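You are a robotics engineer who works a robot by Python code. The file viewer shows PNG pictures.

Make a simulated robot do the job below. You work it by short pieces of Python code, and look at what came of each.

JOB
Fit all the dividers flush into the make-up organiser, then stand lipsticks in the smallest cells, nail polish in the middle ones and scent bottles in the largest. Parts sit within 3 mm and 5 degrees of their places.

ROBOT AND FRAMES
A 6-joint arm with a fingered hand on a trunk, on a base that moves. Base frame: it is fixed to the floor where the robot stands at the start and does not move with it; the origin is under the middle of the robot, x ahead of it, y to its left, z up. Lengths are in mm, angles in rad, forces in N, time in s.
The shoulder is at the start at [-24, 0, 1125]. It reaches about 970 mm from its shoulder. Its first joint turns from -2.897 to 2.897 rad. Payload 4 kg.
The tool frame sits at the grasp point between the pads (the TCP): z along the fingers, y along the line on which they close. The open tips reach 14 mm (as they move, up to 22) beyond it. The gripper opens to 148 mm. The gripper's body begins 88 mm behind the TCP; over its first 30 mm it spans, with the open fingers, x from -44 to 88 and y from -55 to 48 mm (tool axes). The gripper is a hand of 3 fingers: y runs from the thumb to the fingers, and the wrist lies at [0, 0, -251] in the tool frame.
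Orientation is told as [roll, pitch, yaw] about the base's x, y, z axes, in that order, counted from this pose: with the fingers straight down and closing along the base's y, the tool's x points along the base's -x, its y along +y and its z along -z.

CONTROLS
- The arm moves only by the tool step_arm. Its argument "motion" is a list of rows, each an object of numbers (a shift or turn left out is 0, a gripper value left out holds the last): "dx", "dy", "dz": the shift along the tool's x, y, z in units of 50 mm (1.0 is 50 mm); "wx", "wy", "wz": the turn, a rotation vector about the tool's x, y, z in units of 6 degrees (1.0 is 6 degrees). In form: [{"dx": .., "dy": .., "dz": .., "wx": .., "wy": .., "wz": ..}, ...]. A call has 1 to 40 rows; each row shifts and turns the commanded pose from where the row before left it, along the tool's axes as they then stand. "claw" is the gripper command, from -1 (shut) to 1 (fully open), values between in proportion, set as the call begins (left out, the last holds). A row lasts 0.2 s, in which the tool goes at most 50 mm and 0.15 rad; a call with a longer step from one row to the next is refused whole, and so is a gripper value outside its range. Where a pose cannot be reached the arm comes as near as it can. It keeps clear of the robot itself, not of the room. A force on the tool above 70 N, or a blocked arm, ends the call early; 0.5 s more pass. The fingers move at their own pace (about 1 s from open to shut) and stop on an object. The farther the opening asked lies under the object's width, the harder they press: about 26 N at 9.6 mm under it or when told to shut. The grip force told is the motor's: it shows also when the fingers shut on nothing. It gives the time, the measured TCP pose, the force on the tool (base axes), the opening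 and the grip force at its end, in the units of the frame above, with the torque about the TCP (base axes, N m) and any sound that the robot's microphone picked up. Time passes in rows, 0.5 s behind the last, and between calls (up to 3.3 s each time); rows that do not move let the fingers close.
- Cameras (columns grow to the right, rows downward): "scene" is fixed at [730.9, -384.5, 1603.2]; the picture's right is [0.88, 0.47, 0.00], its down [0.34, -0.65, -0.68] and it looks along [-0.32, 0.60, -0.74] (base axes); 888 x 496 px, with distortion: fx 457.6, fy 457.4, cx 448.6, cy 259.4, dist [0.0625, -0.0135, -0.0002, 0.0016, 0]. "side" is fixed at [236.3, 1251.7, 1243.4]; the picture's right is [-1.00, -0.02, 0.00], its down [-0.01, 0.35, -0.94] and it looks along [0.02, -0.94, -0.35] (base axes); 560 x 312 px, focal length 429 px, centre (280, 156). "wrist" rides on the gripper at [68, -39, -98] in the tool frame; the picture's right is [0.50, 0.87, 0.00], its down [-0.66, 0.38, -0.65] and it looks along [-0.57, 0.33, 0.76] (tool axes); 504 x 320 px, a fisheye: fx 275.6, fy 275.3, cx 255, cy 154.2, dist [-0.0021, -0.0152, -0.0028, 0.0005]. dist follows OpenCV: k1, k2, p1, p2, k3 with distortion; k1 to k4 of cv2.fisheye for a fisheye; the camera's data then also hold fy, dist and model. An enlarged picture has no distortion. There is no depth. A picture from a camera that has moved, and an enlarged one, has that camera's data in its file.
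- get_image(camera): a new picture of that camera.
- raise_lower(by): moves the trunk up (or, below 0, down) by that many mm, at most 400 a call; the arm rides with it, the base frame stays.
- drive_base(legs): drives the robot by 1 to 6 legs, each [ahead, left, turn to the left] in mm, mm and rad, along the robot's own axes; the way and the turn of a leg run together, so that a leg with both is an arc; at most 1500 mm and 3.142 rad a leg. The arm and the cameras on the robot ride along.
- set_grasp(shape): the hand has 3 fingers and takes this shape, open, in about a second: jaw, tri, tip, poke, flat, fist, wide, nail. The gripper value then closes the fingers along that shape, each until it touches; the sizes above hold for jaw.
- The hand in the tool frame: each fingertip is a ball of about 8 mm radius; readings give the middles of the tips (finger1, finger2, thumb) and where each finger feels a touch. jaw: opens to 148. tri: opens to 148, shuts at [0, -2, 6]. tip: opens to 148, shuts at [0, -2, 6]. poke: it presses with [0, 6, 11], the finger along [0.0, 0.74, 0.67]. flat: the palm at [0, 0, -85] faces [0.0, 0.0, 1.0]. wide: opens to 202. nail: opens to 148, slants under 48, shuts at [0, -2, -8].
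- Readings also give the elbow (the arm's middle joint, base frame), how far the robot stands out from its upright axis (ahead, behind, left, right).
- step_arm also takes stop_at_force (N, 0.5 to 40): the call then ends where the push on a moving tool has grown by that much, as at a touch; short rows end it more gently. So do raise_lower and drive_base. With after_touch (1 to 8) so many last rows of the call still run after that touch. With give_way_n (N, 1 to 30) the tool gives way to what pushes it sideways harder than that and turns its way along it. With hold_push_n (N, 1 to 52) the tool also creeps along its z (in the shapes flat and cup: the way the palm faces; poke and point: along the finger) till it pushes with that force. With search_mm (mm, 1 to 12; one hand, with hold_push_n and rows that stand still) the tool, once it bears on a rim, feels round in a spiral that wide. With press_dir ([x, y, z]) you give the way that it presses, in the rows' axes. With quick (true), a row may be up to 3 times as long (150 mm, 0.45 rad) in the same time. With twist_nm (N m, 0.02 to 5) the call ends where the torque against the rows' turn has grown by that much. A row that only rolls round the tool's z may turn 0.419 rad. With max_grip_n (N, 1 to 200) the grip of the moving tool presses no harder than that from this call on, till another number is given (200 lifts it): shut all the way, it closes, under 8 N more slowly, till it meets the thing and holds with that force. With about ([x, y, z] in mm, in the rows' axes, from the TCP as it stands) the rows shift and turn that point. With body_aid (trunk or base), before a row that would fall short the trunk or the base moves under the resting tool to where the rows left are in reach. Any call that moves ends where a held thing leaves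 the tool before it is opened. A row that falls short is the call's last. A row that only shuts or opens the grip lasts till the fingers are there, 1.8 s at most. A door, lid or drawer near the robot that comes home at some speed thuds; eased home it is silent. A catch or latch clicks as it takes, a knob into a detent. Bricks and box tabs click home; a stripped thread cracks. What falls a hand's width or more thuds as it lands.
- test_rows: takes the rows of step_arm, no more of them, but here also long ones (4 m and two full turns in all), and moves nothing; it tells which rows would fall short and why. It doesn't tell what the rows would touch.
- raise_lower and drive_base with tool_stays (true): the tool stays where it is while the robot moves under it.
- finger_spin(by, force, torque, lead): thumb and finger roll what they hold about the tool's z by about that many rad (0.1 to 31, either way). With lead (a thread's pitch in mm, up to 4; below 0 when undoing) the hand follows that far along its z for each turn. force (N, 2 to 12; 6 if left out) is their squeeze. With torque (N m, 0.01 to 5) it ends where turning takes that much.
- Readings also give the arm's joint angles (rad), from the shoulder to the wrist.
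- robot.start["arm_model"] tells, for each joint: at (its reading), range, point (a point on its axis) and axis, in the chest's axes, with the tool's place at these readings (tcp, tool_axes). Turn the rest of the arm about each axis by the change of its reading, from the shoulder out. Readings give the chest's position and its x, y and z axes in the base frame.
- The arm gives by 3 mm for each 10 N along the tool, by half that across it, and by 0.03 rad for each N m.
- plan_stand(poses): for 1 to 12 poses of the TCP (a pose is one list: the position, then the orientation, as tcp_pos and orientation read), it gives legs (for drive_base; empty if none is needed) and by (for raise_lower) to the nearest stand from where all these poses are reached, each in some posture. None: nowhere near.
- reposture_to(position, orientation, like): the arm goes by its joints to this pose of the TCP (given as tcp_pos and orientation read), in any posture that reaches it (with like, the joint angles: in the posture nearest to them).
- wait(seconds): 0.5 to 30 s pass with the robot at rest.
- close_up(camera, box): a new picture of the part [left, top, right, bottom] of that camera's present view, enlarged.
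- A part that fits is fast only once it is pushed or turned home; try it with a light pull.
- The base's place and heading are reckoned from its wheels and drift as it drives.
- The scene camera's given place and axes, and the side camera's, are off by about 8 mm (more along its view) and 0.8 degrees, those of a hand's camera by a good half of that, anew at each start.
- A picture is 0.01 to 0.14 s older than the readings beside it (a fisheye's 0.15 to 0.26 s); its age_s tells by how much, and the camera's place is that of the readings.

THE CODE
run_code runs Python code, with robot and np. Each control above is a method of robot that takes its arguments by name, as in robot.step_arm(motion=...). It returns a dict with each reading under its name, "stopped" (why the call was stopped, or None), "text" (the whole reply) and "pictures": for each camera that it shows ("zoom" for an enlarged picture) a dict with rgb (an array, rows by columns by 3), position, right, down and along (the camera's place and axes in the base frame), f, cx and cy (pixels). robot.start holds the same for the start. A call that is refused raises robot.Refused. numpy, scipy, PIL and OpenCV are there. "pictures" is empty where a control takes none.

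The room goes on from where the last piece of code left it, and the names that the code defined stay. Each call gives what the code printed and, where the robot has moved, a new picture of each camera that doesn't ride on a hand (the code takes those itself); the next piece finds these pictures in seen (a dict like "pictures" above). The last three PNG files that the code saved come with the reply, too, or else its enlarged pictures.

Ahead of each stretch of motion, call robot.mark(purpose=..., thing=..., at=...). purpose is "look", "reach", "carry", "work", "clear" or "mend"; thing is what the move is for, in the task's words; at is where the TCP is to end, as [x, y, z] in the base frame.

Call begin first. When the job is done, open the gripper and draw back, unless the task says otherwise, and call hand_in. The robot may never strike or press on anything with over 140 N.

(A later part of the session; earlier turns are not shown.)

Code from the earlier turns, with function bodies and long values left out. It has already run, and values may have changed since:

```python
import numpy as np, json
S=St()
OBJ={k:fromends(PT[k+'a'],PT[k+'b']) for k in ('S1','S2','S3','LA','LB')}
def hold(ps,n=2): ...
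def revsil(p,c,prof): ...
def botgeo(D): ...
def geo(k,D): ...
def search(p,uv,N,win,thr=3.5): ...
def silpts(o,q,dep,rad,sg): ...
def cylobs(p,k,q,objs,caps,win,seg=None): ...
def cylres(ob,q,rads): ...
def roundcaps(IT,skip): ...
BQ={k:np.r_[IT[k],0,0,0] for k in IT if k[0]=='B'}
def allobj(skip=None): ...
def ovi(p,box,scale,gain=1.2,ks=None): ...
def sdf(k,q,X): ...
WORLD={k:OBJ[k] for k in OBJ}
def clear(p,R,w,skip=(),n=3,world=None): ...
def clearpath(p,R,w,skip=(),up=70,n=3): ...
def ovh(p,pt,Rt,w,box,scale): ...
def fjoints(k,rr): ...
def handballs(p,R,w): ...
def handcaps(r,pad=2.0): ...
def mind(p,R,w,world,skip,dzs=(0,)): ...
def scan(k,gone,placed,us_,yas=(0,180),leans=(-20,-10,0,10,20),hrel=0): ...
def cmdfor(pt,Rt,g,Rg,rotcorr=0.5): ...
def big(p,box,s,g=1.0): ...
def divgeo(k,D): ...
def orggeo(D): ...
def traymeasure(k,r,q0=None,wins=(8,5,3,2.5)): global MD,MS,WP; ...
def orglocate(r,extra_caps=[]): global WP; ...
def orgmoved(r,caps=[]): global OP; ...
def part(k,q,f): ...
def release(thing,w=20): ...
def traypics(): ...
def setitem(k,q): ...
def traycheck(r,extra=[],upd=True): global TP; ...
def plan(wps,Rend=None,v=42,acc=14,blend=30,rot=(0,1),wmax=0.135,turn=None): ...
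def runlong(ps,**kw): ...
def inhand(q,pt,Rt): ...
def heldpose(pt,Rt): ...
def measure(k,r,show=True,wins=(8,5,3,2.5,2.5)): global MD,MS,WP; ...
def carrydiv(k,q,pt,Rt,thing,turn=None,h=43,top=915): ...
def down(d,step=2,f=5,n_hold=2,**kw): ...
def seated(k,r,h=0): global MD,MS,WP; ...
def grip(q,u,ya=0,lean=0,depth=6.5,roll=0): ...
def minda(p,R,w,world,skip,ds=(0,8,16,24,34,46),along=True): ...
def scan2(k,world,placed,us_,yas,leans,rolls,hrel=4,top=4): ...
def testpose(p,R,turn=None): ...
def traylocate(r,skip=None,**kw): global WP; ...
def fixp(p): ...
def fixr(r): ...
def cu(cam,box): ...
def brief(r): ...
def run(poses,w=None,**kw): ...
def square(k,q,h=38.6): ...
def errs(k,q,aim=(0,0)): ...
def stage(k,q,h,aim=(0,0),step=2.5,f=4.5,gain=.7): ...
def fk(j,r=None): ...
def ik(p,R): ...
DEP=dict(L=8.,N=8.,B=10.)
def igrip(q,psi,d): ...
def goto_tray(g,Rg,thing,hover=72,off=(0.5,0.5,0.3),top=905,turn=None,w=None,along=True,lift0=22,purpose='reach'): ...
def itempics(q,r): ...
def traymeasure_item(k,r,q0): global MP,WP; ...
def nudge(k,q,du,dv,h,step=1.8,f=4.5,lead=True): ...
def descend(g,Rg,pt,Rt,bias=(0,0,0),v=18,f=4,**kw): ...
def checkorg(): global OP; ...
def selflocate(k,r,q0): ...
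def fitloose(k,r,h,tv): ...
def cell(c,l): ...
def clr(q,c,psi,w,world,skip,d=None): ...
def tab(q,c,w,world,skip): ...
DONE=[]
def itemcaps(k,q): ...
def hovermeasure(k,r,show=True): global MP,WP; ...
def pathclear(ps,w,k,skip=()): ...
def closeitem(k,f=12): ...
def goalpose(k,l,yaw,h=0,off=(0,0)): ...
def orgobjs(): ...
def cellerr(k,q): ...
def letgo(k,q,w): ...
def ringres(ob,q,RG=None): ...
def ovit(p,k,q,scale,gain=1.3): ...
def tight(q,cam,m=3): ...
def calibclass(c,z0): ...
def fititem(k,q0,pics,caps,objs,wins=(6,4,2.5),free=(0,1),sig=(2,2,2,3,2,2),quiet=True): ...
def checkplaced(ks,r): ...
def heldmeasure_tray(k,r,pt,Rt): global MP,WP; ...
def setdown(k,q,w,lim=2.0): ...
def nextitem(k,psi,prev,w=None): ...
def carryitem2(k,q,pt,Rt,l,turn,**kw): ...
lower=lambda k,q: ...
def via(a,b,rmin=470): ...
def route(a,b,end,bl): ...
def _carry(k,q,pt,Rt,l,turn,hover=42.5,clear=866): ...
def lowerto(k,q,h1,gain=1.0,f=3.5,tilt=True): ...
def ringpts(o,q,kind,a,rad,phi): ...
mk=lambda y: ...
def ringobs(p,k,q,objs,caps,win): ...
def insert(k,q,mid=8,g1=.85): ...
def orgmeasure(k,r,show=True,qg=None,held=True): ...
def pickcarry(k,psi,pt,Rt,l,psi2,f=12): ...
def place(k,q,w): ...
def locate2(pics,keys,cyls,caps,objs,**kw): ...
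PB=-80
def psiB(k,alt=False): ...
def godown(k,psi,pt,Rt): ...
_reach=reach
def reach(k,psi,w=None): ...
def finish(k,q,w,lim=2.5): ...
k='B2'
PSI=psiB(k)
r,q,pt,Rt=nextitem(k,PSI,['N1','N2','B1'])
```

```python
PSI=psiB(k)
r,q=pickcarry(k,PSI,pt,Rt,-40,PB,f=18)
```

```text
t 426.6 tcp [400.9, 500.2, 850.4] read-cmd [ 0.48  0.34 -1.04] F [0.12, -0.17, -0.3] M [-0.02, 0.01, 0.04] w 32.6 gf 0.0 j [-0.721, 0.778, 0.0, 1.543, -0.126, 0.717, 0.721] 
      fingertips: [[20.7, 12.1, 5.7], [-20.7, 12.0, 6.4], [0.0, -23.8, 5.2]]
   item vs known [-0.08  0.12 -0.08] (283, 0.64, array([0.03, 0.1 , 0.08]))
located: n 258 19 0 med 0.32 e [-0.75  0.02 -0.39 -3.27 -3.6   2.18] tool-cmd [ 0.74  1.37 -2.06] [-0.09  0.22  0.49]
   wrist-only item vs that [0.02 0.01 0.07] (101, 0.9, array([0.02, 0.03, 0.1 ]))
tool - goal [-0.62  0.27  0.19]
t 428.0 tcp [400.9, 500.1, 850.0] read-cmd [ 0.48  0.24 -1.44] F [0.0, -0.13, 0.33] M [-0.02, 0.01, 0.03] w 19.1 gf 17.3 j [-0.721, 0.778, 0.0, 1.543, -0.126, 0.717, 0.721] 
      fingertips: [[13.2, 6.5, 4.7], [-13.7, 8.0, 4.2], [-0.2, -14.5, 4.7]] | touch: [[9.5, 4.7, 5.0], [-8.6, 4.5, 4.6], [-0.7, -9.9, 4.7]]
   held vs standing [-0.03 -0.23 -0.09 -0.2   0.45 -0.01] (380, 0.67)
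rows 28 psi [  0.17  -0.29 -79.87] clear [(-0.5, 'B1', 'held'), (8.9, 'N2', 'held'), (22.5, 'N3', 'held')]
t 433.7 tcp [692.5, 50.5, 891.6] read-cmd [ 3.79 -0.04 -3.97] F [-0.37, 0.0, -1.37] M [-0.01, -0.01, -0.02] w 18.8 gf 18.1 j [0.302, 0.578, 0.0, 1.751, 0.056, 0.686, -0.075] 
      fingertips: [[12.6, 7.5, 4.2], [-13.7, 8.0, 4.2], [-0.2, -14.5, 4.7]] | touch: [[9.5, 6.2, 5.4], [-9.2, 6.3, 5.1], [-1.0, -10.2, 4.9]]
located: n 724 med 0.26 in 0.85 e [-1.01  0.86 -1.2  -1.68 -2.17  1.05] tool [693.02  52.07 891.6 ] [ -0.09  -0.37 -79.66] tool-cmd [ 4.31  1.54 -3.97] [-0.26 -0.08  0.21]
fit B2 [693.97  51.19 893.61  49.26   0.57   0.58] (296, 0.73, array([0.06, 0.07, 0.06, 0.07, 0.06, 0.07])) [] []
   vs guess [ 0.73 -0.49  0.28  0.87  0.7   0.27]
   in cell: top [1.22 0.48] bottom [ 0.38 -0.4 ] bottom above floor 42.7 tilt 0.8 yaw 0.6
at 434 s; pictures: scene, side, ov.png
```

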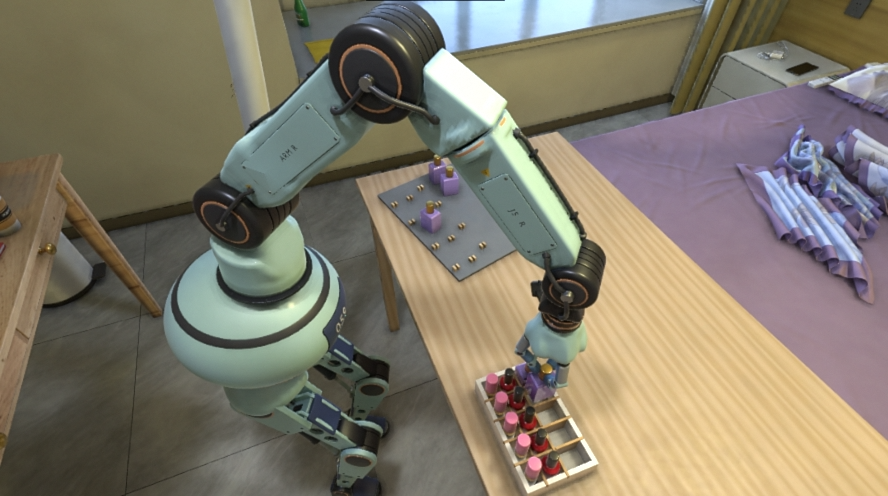

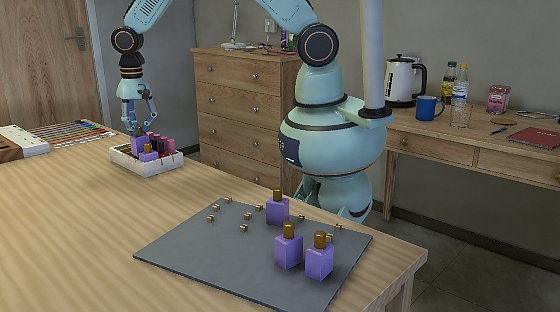

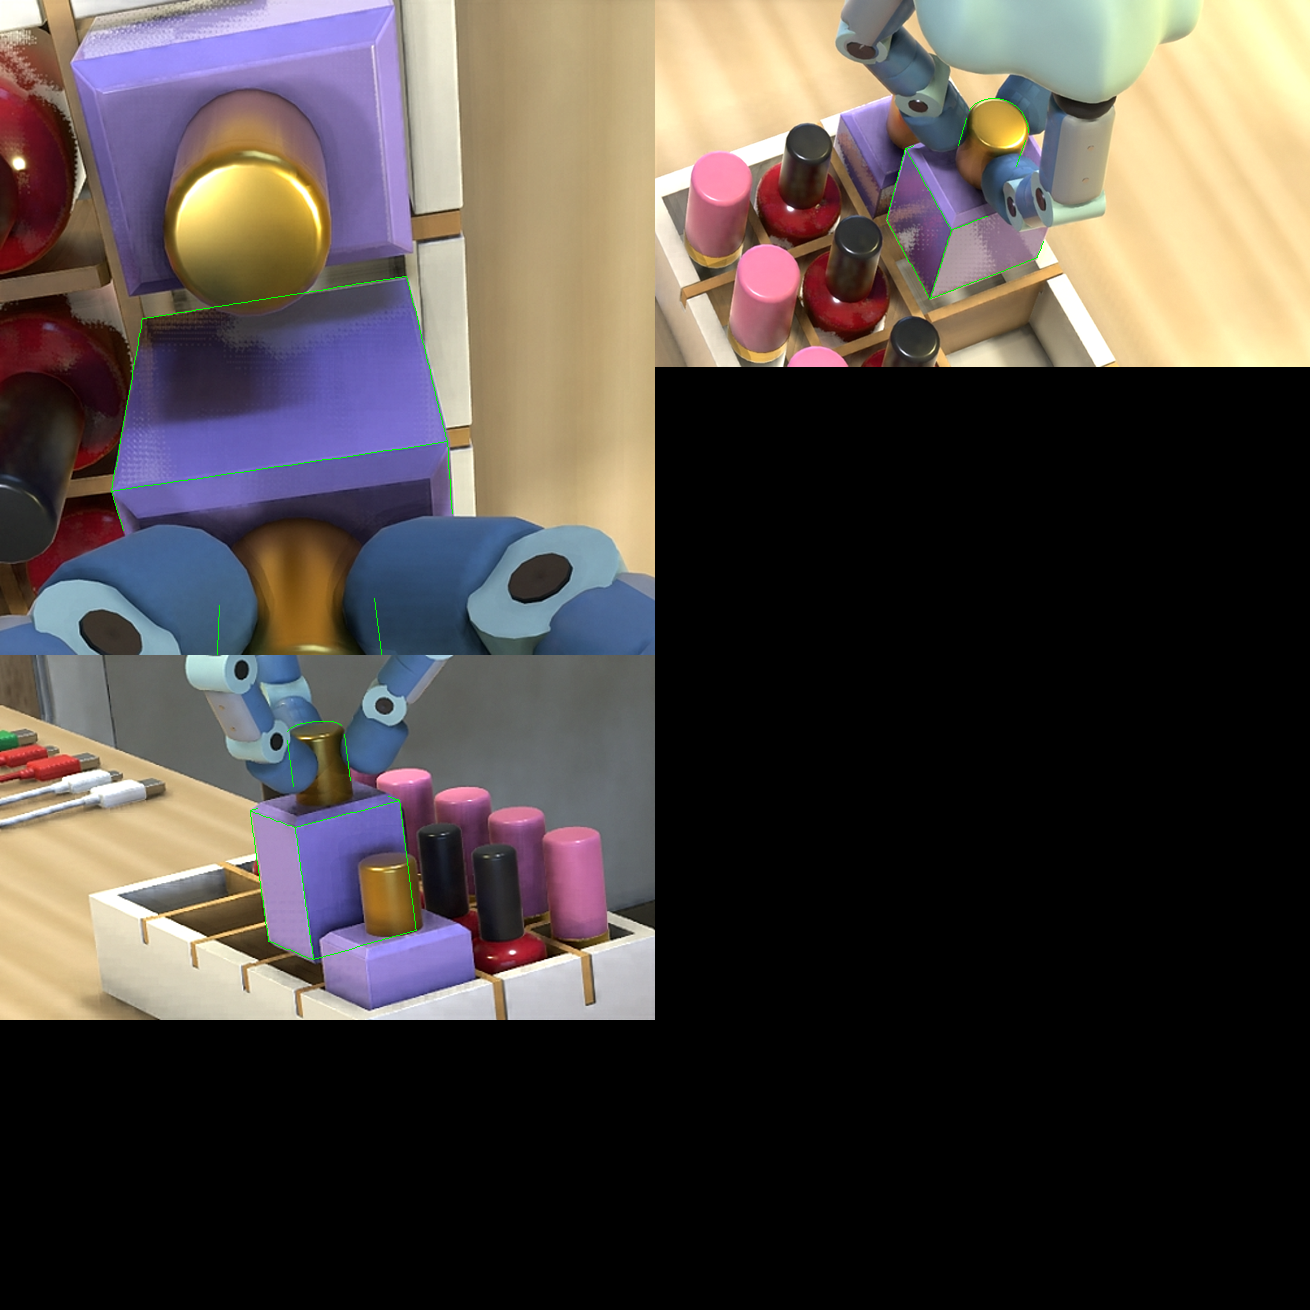

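```python
print(k, S.p, S.err)
r=place(k,q,32)
```

```text
B2 [688.71  50.54 895.57] (array([ 1.22,  0.48, 92.49]), array([ 0.38, -0.4 ,  6.6 ]))
t 436.8 tcp [691.7, 50.8, 848.2] read-cmd [ 2.99  0.26 -4.05] F [-1.33, -0.53, 2.15] M [0.02, 0.01, 0.02] w 19.1 gf 18.0 j [0.298, 0.66, 0.0, 1.752, 0.063, 0.602, -0.08] STOP stopped in row 13: the force on the tool changed by as much as was ask
      fingertips: [[12.6, 7.5, 4.2], [-13.0, 8.1, 5.0], [1.7, -15.8, 4.5]] | touch: [[8.3, 5.2, 4.5], [-9.2, 6.4, 4.6], [-1.1, -8.6, 5.1]]
located: n 795 med 0.3 in 0.8 e [-0.61  1.07 -0.12 -0.54 -2.22 -0.19] tool [692.13  51.94 848.86] [ -0.12  -0.38 -79.68] tool-cmd [0.43 1.14 0.66] [-0.29 -0.09  0.19]
fit B2 [693.43  50.86 851.04  49.44   1.42  -0.03] (112, 0.88, array([0.12, 0.11, 0.07, 0.25, 0.18, 0.12])) [] []
   vs guess [ 0.35 -0.21  0.17  0.2   0.84 -0.64]
   in cell: top [ 1.04 -0.13] bottom [-1.09 -0.1 ] bottom above floor 0.2 tilt 1.4 yaw 0.8
room to open [(11.7, 'B1', 'th.0'), (12.5, 'N2', 'th.0')]
t 437.7 tcp [691.8, 50.7, 848.1] read-cmd [ 3.47  0.26 -4.66] F [-0.14, 0.01, 0.46] M [0.01, 0.02, 0.01] w 32.5 gf 0.1 j [0.298, 0.66, 0.0, 1.752, 0.063, 0.604, -0.08] 
      fingertips: [[20.3, 12.1, 5.7], [-19.3, 11.9, 4.4], [0.3, -22.6, 6.1]]
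at 438 s; pictures: scene, side, 1691_zoom.png, 1692_zoom.png, 1693_zoom.png
```

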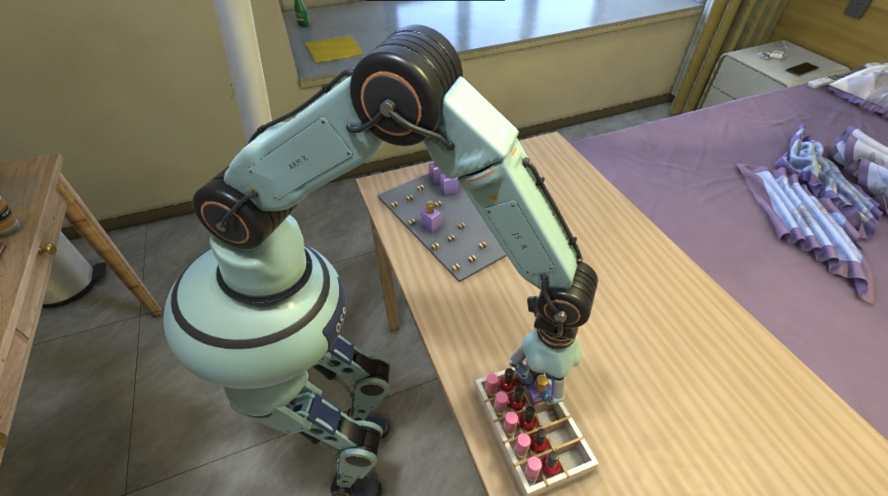

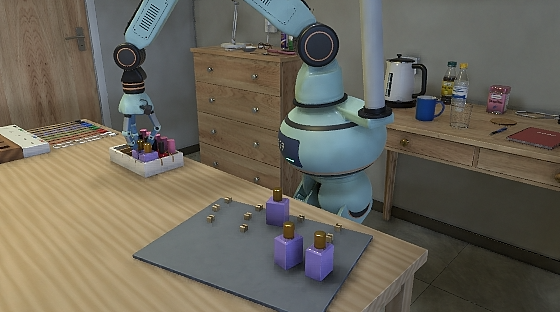

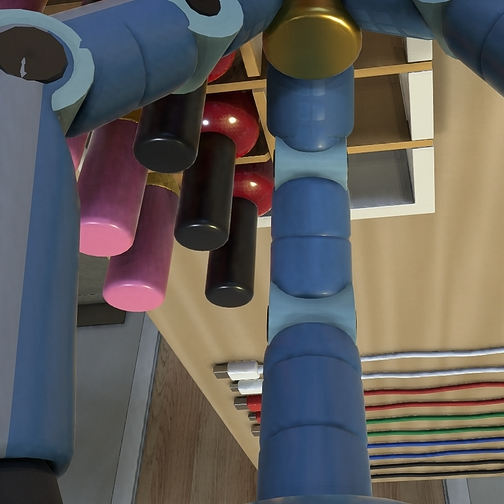

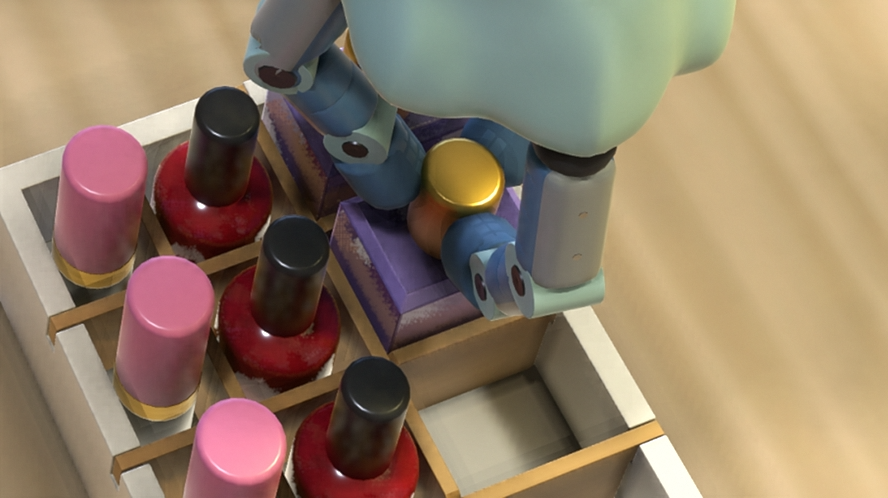

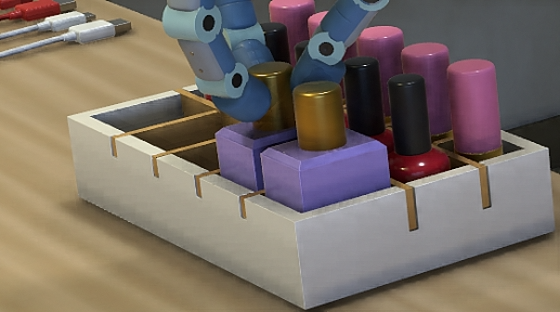

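```python
k='B3';PSI=psiB(k,alt=True);print(PSI, BQ.get(k), DONE)
r,q,pt,Rt=nextitem(k,PSI,['B1','B2'])
```

```text
33.92745113383327 [271.22 386.26 851.2  -17.4    0.     0.  ] ['L1', 'L2', 'L4', 'L3', 'L5', 'N1', 'N2', 'N3', 'N4', 'N5', 'B1', 'B2']
rows 26 clear [(5.4, 'B2', 'th.0'), (19.3, 'B3', 'th.0'), (32.4, 'B1', 'f2.0')] min radius 403.0
t 443.0 tcp [271.9, 383.5, 881.0] read-cmd [ 2.18 -1.56 -2.5 ] F [0.26, 0.29, -0.04] M [-0.05, 0.01, -0.05] w 32.4 gf 0.0 j [-0.902, 0.475, 0.0, 2.117, -0.22, 0.48, -0.625] 
      fingertips: [[20.5, 11.9, 6.5], [-20.6, 12.1, 5.4], [0.2, -23.9, 6.3]]
B1 in cell [-0.08  0.14] (178, 0.72, array([0.03, 0.06, 0.12])) yaw -0.7
B2 in cell [ 0.03 -0.54] (164, 0.71, array([0.03, 0.04, 0.11])) yaw 0.7
   item vs known [ 0.07  0.4  -0.42] (323, 0.77, array([0.03, 0.06, 0.1 ]))
located: n 183 12 0 med 0.2 e [ 0.01 -1.36 -2.01 11.02 -3.5  -4.96] tool-cmd [ 1.35 -1.62 -3.6 ] [ 0.17 -0.39 -0.05]
   wrist-only item vs that [-0.01  0.    0.1 ] (134, 0.82, array([0.03, 0.03, 0.12]))
at 443 s; pictures: scene, side, ov.png
```

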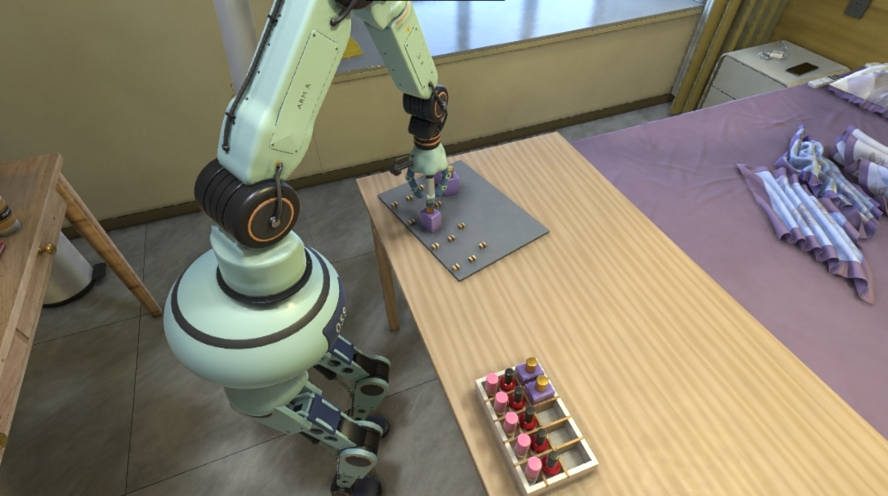

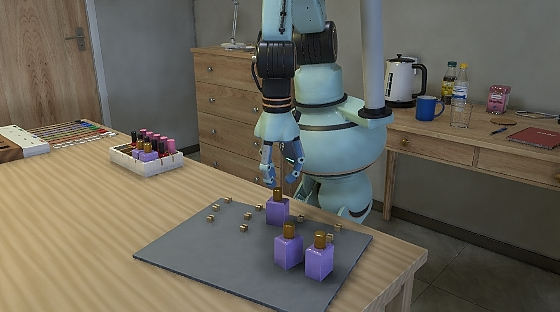

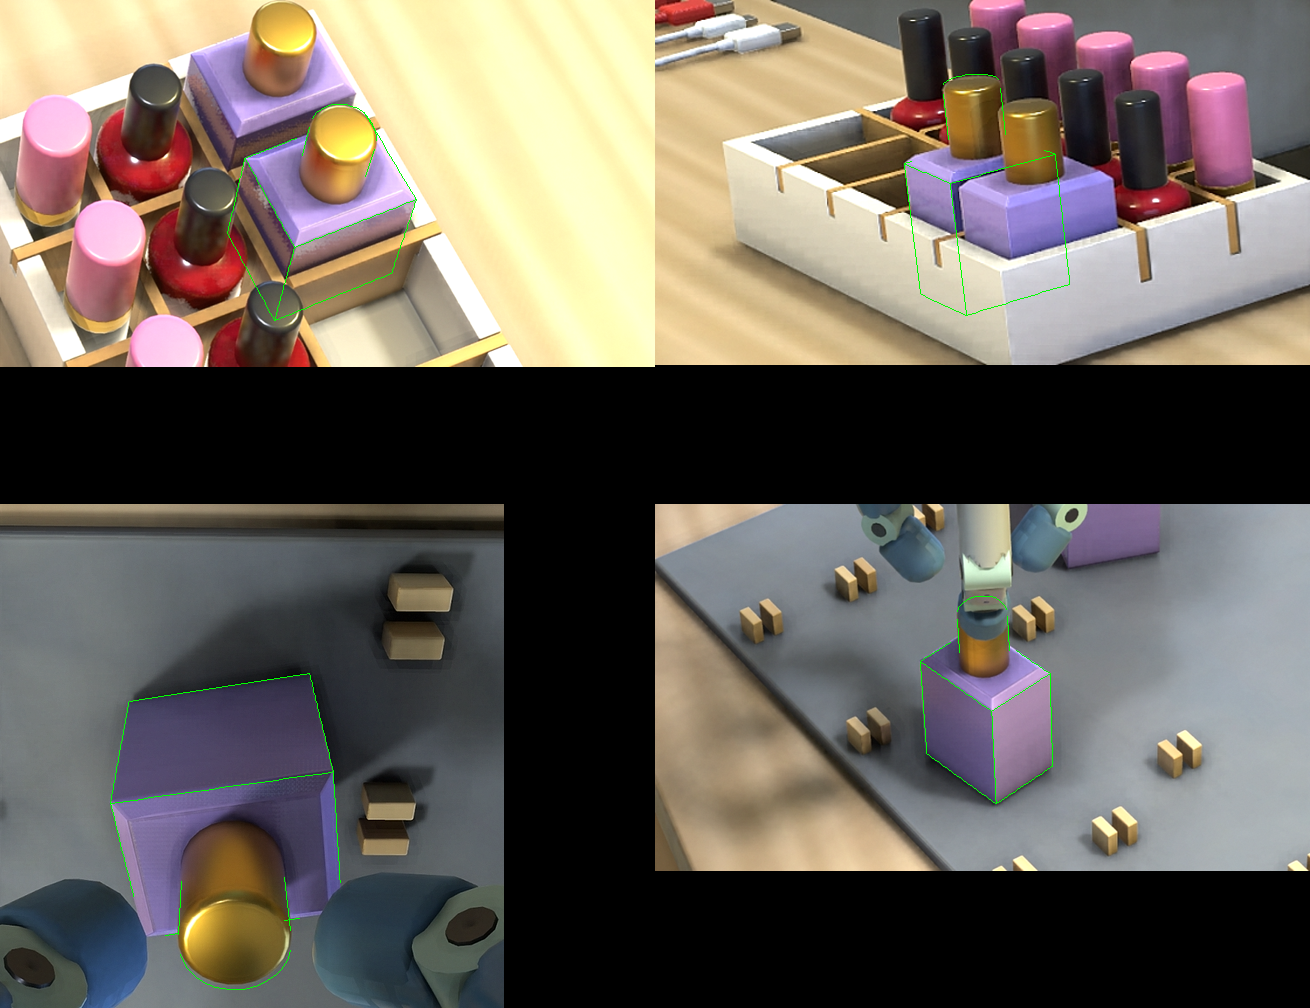

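```python
PSI=psiB(k,alt=True); r,q=pickcarry(k,PSI,pt,Rt,0,PB,f=18)
```

```text
t 444.3 tcp [271.8, 388.1, 851.4] read-cmd [ 1.86 -0.18 -1.4 ] F [0.21, -0.57, -0.02] M [0.0, 0.01, -0.01] w 32.4 gf 0.1 j [-0.897, 0.553, 0.0, 2.1, -0.248, 0.419, -0.588] 
      fingertips: [[20.5, 11.9, 6.5], [-20.6, 12.1, 5.4], [0.2, -23.9, 6.3]]
   item vs known [-0.   -0.11  0.07] (279, 0.75, array([0.03, 0.07, 0.12]))
located: n 161 8 0 med 0.13 e [ 0.79 -0.73  0.19  3.93 -1.54 -0.85] tool-cmd [ 1.57 -0.14 -2.26] [ 0.11 -0.2   0.07]
   wrist-only item vs that [-0.01  0.    0.08] (106, 0.94, array([0.02, 0.02, 0.09]))
tool - goal [0.22 1.59 1.35]
t 445.4 tcp [271.8, 388.3, 851.6] read-cmd [ 1.97  0.82 -1.2 ] F [0.1, -0.1, 0.8] M [-0.03, 0.03, -0.01] w 19.8 gf 2.6 j [-0.897, 0.553, 0.0, 2.1, -0.248, 0.419, -0.59] 
      fingertips: [[15.5, 8.4, 5.9], [-13.6, 8.1, 5.5], [0.1, -18.8, 6.6]] | touch: [-, [-7.5, 3.4, 6.6], -]
t 446.1 tcp [271.8, 388.2, 851.1] read-cmd [ 1.97  0.72 -1.7 ] F [0.06, -0.01, 0.0] M [0.01, 0.0, -0.01] w 19.9 gf 12.7 j [-0.897, 0.555, 0.0, 2.1, -0.25, 0.417, -0.588] 
      fingertips: [[13.7, 8.8, 4.8], [-10.6, 5.9, 5.6], [-0.3, -17.1, 5.0]] | touch: [[10.0, 4.9, 5.2], [-7.1, 3.7, 4.9], [0.7, -12.5, 4.7]]
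   held vs standing [-0.44 -0.55  0.65 -0.87  1.48 -0.51] (389, 0.8)
rows 30 psi [ -0.34   0.94 -79.18] clear [(-1.1, 'B2', 'held'), (3.1, 'B1', 'held'), (8.1, 'N3', 'held')]
t 452.3 tcp [723.7, 25.5, 892.5] read-cmd [ 4.33  2.26 -3.48] F [-0.09, -0.1, -1.06] M [0.01, 0.03, -0.04] w 19.6 gf 18.0 j [0.367, 0.635, 0.0, 1.63, 0.087, 0.763, -0.173] 
      fingertips: [[13.7, 8.8, 4.8], [-10.6, 5.9, 5.6], [0.4, -15.8, 5.2]] | touch: [[10.5, 4.2, 5.6], [-7.4, 3.9, 5.3], [1.9, -11.4, 5.3]]
located: n 584 med 0.33 in 0.87 e [-1.93  0.23  0.07 -0.08 -5.03  0.67] tool [723.14  25.68 893.4 ] [ -0.43   0.76 -78.82] tool-cmd [ 3.76  2.43 -2.58] [-0.09 -0.18  0.36]
fit B3 [ 721.92   27.32  895.21 -130.2     0.61   -0.59] (303, 0.72, array([0.06, 0.06, 0.06, 0.06, 0.06, 0.07])) [] []
   vs guess [-0.81  1.17  0.49  0.83  0.75 -0.45]
   in cell: top [-2.02  1.01] bottom [-1.08  0.15] bottom above floor 44.3 tilt 0.9 yaw 1.1
at 452 s; pictures: scene, side, ov.png
```

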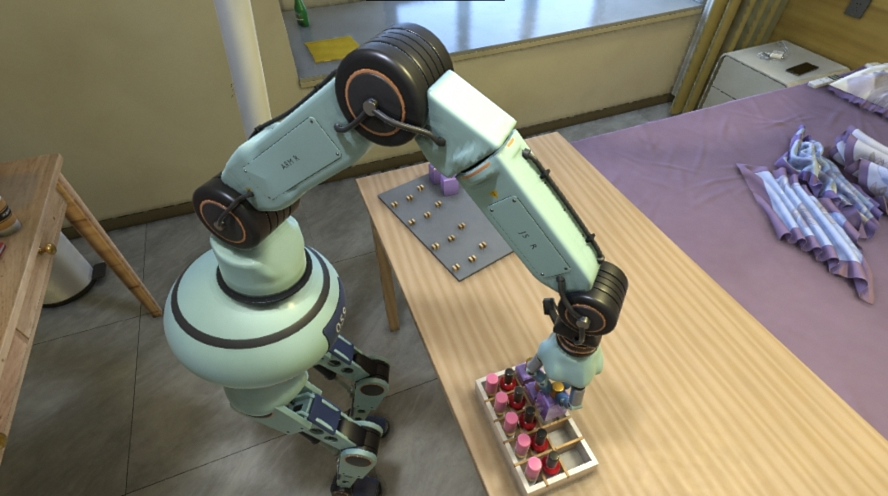

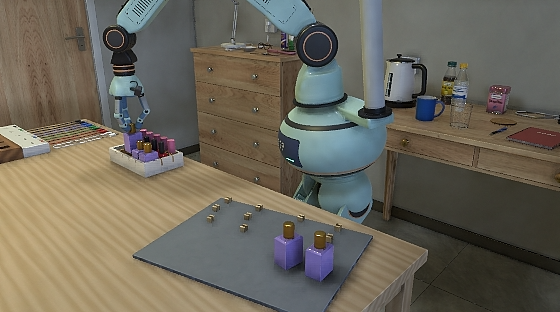

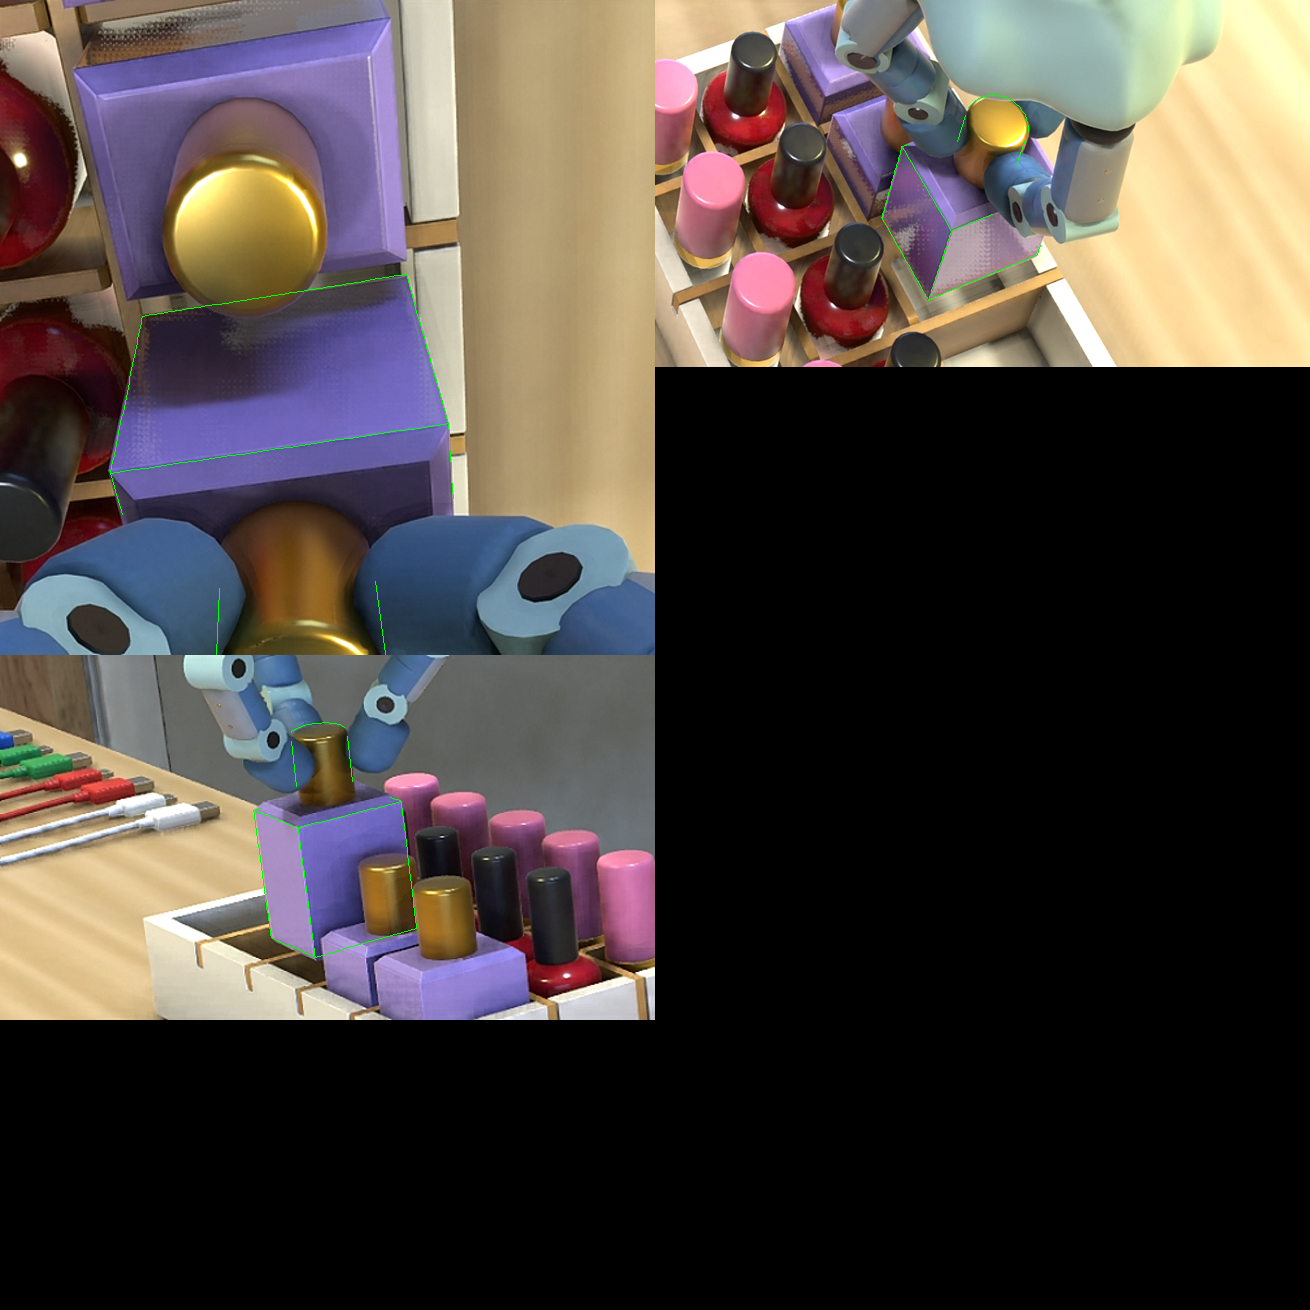

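```python
r=place(k,q,32)
```

```text
t 453.5 tcp [724.5, 22.3, 887.8] read-cmd [ 4.47  0.8  -2.13] F [-0.03, -0.24, -1.09] M [0.04, 0.0, 0.0] w 19.6 gf 17.5 j [0.379, 0.648, 0.0, 1.63, 0.119, 0.752, -0.192] 
      fingertips: [[13.7, 8.8, 4.8], [-10.6, 5.9, 5.6], [0.4, -15.8, 5.2]] | touch: [[9.6, 4.9, 5.1], [-7.2, 3.8, 4.9], [1.0, -11.2, 5.1]]
located: n 588 med 0.34 in 0.8 e [-0.5   1.97 -0.26 -4.74 -2.46 -0.75] tool [723.89  23.28 887.17] [ -0.35   1.6  -79.9 ] tool-cmd [ 3.86  1.79 -2.76] [-0.08 -0.18  0.41]
fit B3 [ 722.27   25.    889.55 -131.5     0.13    0.09] (299, 0.75, array([0.07, 0.08, 0.07, 0.08, 0.07, 0.08])) [] []
   vs guess [-0.43  0.08  0.55 -0.21  0.13  0.1 ]
   in cell: top [-0.22 -0.5 ] bottom [-0.03 -0.35] bottom above floor 38.7 tilt 0.2 yaw -0.2
t 456.5 tcp [723.3, 23.3, 849.2] read-cmd [ 3.27  1.8  -1.48] F [-0.3, -0.2, 0.9] M [-0.04, 0.01, 0.0] w 19.3 gf 17.8 j [0.374, 0.717, 0.0, 1.628, 0.127, 0.684, -0.199] STOP stopped in row 12: the force on the tool changed by as much as was ask
      fingertips: [[13.2, 8.6, 5.1], [-10.6, 5.9, 5.6], [0.4, -15.8, 5.2]] | touch: [[9.9, 4.6, 5.0], [-7.3, 5.1, 4.7], [1.4, -11.0, 5.5]]
located: n 680 med 0.32 in 0.83 e [-1.36 -0.47 -1.7  -1.51 -2.08 -0.06] tool [723.92  24.12 849.13] [ -0.3    1.69 -79.89] tool-cmd [ 0.62  0.82 -0.07] [-0.04 -0.09  0.42]
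fit B3 [ 722.57   25.58  851.23 -130.7    -1.35    0.65] (115, 0.82, array([0.11, 0.12, 0.08, 0.25, 0.17, 0.11])) [] []
   vs guess [ 0.26 -0.26 -0.28  0.79 -1.44  0.46]
   in cell: top [-0.38  0.13] bottom [-2.41  1.08] bottom above floor 0.4 tilt 1.5 yaw 0.6
room to open [(10.9, 'N3', 'th.0'), (12.4, 'B2', 'th.0')]
Traceback (most recent call last):
  File "code183", line 1, in <module>
    r=place(k,q,32)
  File "code172", line 9, in place
    return finish(k,q,w,lim=2.5)
  File "code178", line 4, in finish
    assert (h<1.0 or (h<2 and F[2]>-.35)) and h>-2 and np.hypot(*bt[:2])<lim,'check before letting go'
           ^^^^^^^^^^^^^^^^^^^^^^^^^^^^^^^^^^^^^^^^^^^^^^^^^^^^^^^^^^^^^^^^^
AssertionError: check before letting go
at 456 s; pictures: scene, side, 1743_zoom.png, 1744_zoom.png, 1745_zoom.png
```

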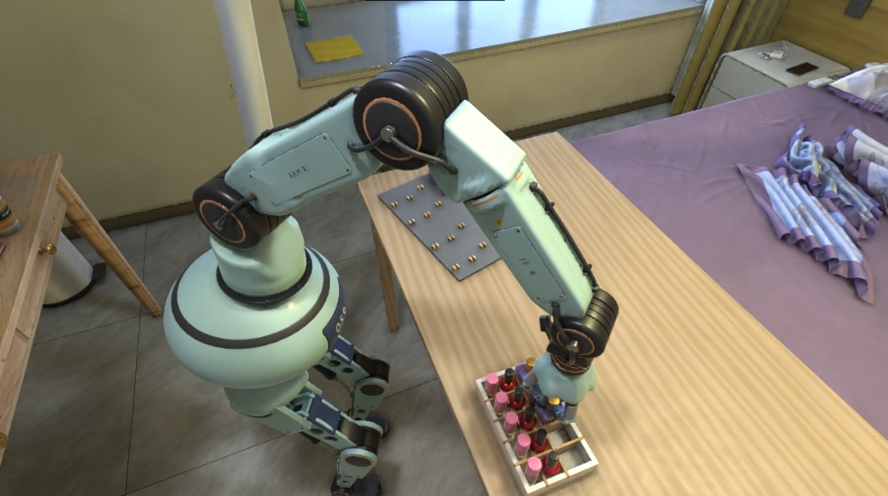

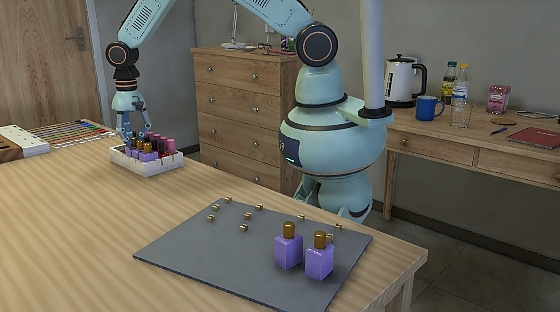

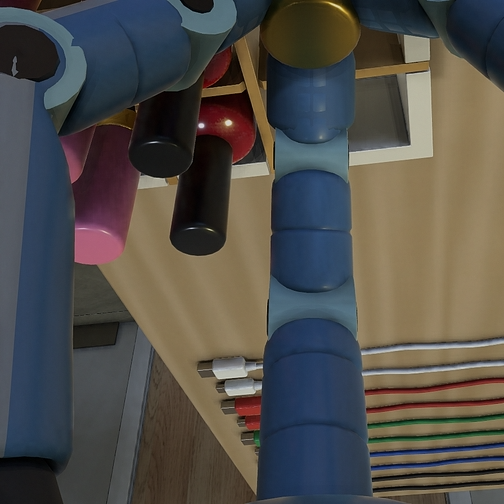

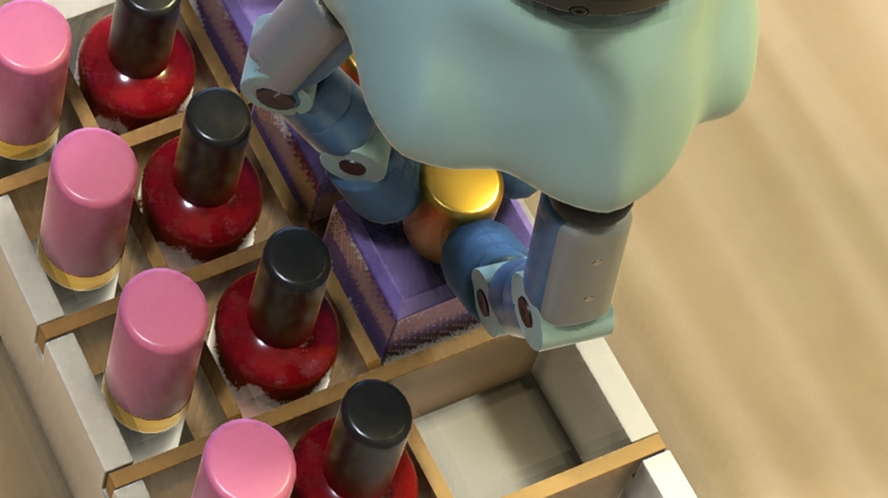

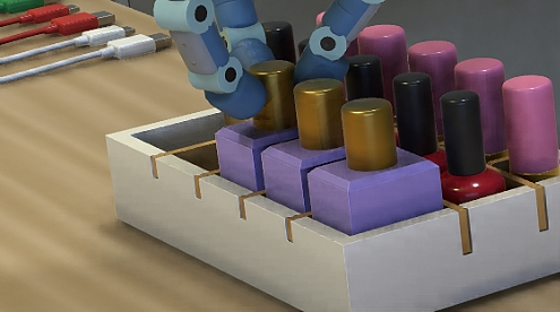

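```python
q=q.copy(); q[4:]=0
r=letgo(k,q,32)
k='B4';PSI=psiB(k);print(PSI,psiB(k,alt=True))
r,q,pt,Rt=nextitem(k,PSI,['B2','B3'])
```

```text
t 457.7 tcp [723.2, 23.2, 849.0] read-cmd [ 3.08  0.58 -4.03] F [0.07, 0.33, 0.55] M [-0.02, -0.03, 0.01] w 33.1 gf 0.1 j [0.374, 0.717, 0.0, 1.628, 0.127, 0.684, -0.199] 
      fingertips: [[20.8, 11.2, 4.9], [-21.5, 11.7, 6.7], [1.0, -24.0, 6.6]]
-85.16254886616673 94.83745113383327
rows 30 clear [(4.0, 'B3', 'f1.0'), (19.5, 'B4', 'f2.0'), (31.5, 'B2', 'f2.0')] min radius 478.0
t 463.8 tcp [244.6, 537.5, 881.3] read-cmd [ 1.1  -4.44 -2.2 ] F [-0.17, 0.18, 0.22] M [-0.03, 0.02, 0.03] w 32.8 gf 0.1 j [-1.014, 0.749, 0.0, 1.552, -0.166, 0.777, 1.487] 
      fingertips: [[20.8, 11.2, 4.9], [-21.5, 11.7, 6.7], [1.0, -24.0, 6.6]]
B2 in cell [ 0.13 -0.58] (147, 0.7, array([0.04, 0.05, 0.2 ])) yaw 0.4
B3 in cell [-1.73  0.58] (171, 0.74, array([0.03, 0.04, 0.1 ])) yaw 0.4
   item vs known [-0.09 -0.31 -0.14] (301, 0.6, array([0.03, 0.08, 0.09]))
located: n 266 26 0 med 0.14 e [-1.31  0.93 -0.36 -2.69 -3.52  1.25] tool-cmd [ 0.16 -2.57 -3.6 ] [ 0.15 -0.18  0.45]
   wrist-only item vs that [-0.01  0.01 -0.02] (128, 0.94, array([0.02, 0.02, 0.09]))
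at 464 s; pictures: scene, side, ov.png
```

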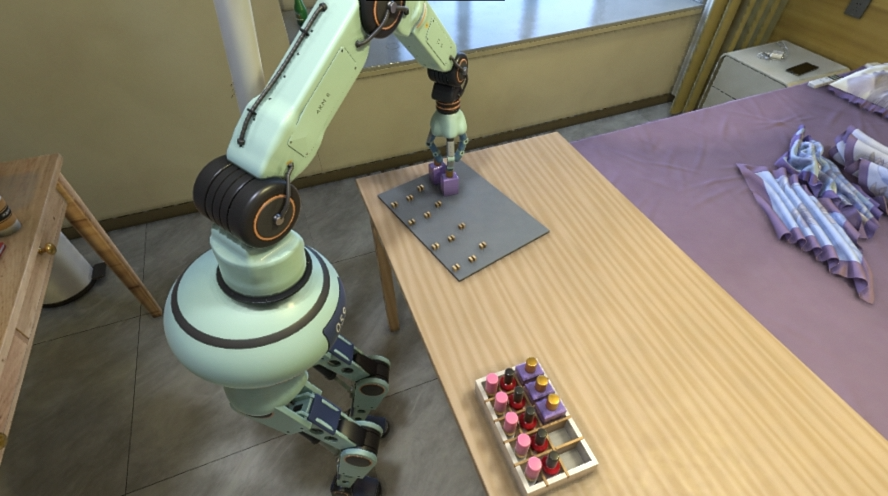

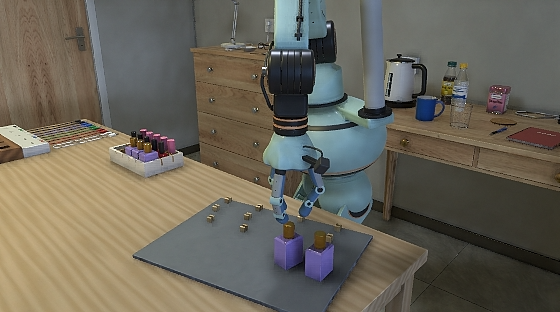

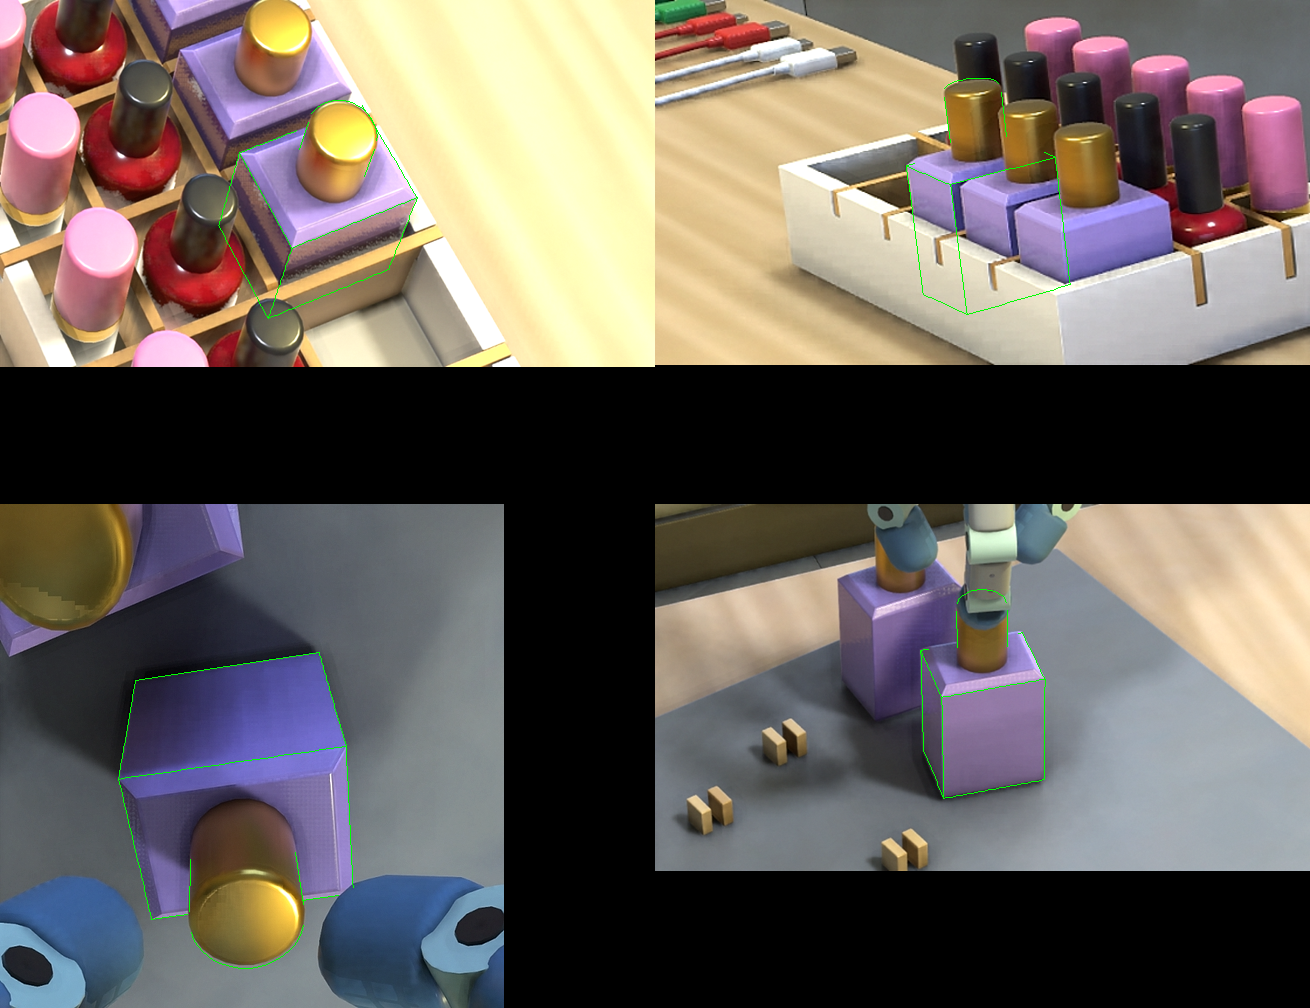

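```python
PSI=psiB(k); r,q=pickcarry(k,PSI,pt,Rt,40,PB,f=18)
```

```text
t 465.1 tcp [245.4, 543.1, 848.4] read-cmd [ 0.56 -2.61 -4.4 ] F [-0.1, 0.52, -0.27] M [0.02, -0.01, 0.03] w 32.8 gf 0.0 j [-1.005, 0.815, 0.0, 1.527, -0.171, 0.735, 1.487] 
      fingertips: [[20.8, 11.2, 4.9], [-21.5, 11.7, 6.7], [1.0, -24.0, 6.6]]
   item vs known [-0.26  0.21 -0.47] (262, 0.6, array([0.03, 0.06, 0.09]))
located: n 276 13 0 med 0.25 e [-0.71  1.09 -0.17 -0.95 -2.6   0.69] tool-cmd [ 0.98 -2.06 -3.27] [ 0.16 -0.28  0.61]
   wrist-only item vs that [-0.17 -0.04 -0.57] (92, 0.84, array([0.04, 0.04, 0.19]))
tool - goal [0.82 0.51 0.32]
t 466.4 tcp [245.3, 543.1, 848.2] read-cmd [ 0.46 -2.61 -4.6 ] F [-0.29, -0.06, 0.44] M [0.0, 0.0, 0.01] w 15.3 gf 12.9 j [-1.005, 0.815, 0.0, 1.527, -0.171, 0.735, 1.487] 
      fingertips: [[12.9, 8.0, 5.6], [-14.4, 8.0, 6.2], [-0.8, -15.7, 6.4]] | touch: [[9.5, 5.7, 5.8], [-8.9, 6.3, 6.0], [-1.1, -9.7, 6.2]]
   held vs standing [ 1.41 -0.12  0.18  0.73  0.55  0.21] (371, 0.58)
rows 34 psi [  0.18  -0.06 -80.96] clear [(0.2, 'B3', 'held'), (5.8, 'B2', 'held'), (8.8, 'N4', 'held')]
t 473.3 tcp [752.5, -1.7, 894.5] read-cmd [ 3.87  0.65 -0.94] F [0.05, -0.18, -0.99] M [0.0, -0.04, 0.01] w 15.9 gf 18.5 j [0.408, 0.691, 0.0, 1.52, 0.073, 0.805, -0.168] 
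      fingertips: [[13.1, 7.8, 5.2], [-12.8, 7.4, 6.2], [-0.8, -15.7, 6.4]] | touch: [[9.4, 6.9, 4.6], [-8.7, 5.1, 5.7], [-1.1, -10.3, 5.3]]
located: n 541 med 0.41 in 0.74 e [-0.11  1.95 -1.79 -3.76 -2.25  0.94] tool [753.26   1.26 892.52] [  0.15  -0.32 -80.7 ] tool-cmd [ 4.63  3.61 -2.91] [-0.03 -0.26  0.25]
fit B4 [753.88   0.59 895.56  48.57   0.49  -0.44] (299, 0.75, array([0.07, 0.09, 0.06, 0.08, 0.07, 0.07])) [('sc', 3)] []
   vs guess [ 0.23 -0.32  1.18  0.26  0.36 -0.58]
   in cell: top [-0.37  2.04] bottom [-1.11  2.71] bottom above floor 44.7 tilt 0.7 yaw -0.1
at 473 s; pictures: scene, side, ov.png
```

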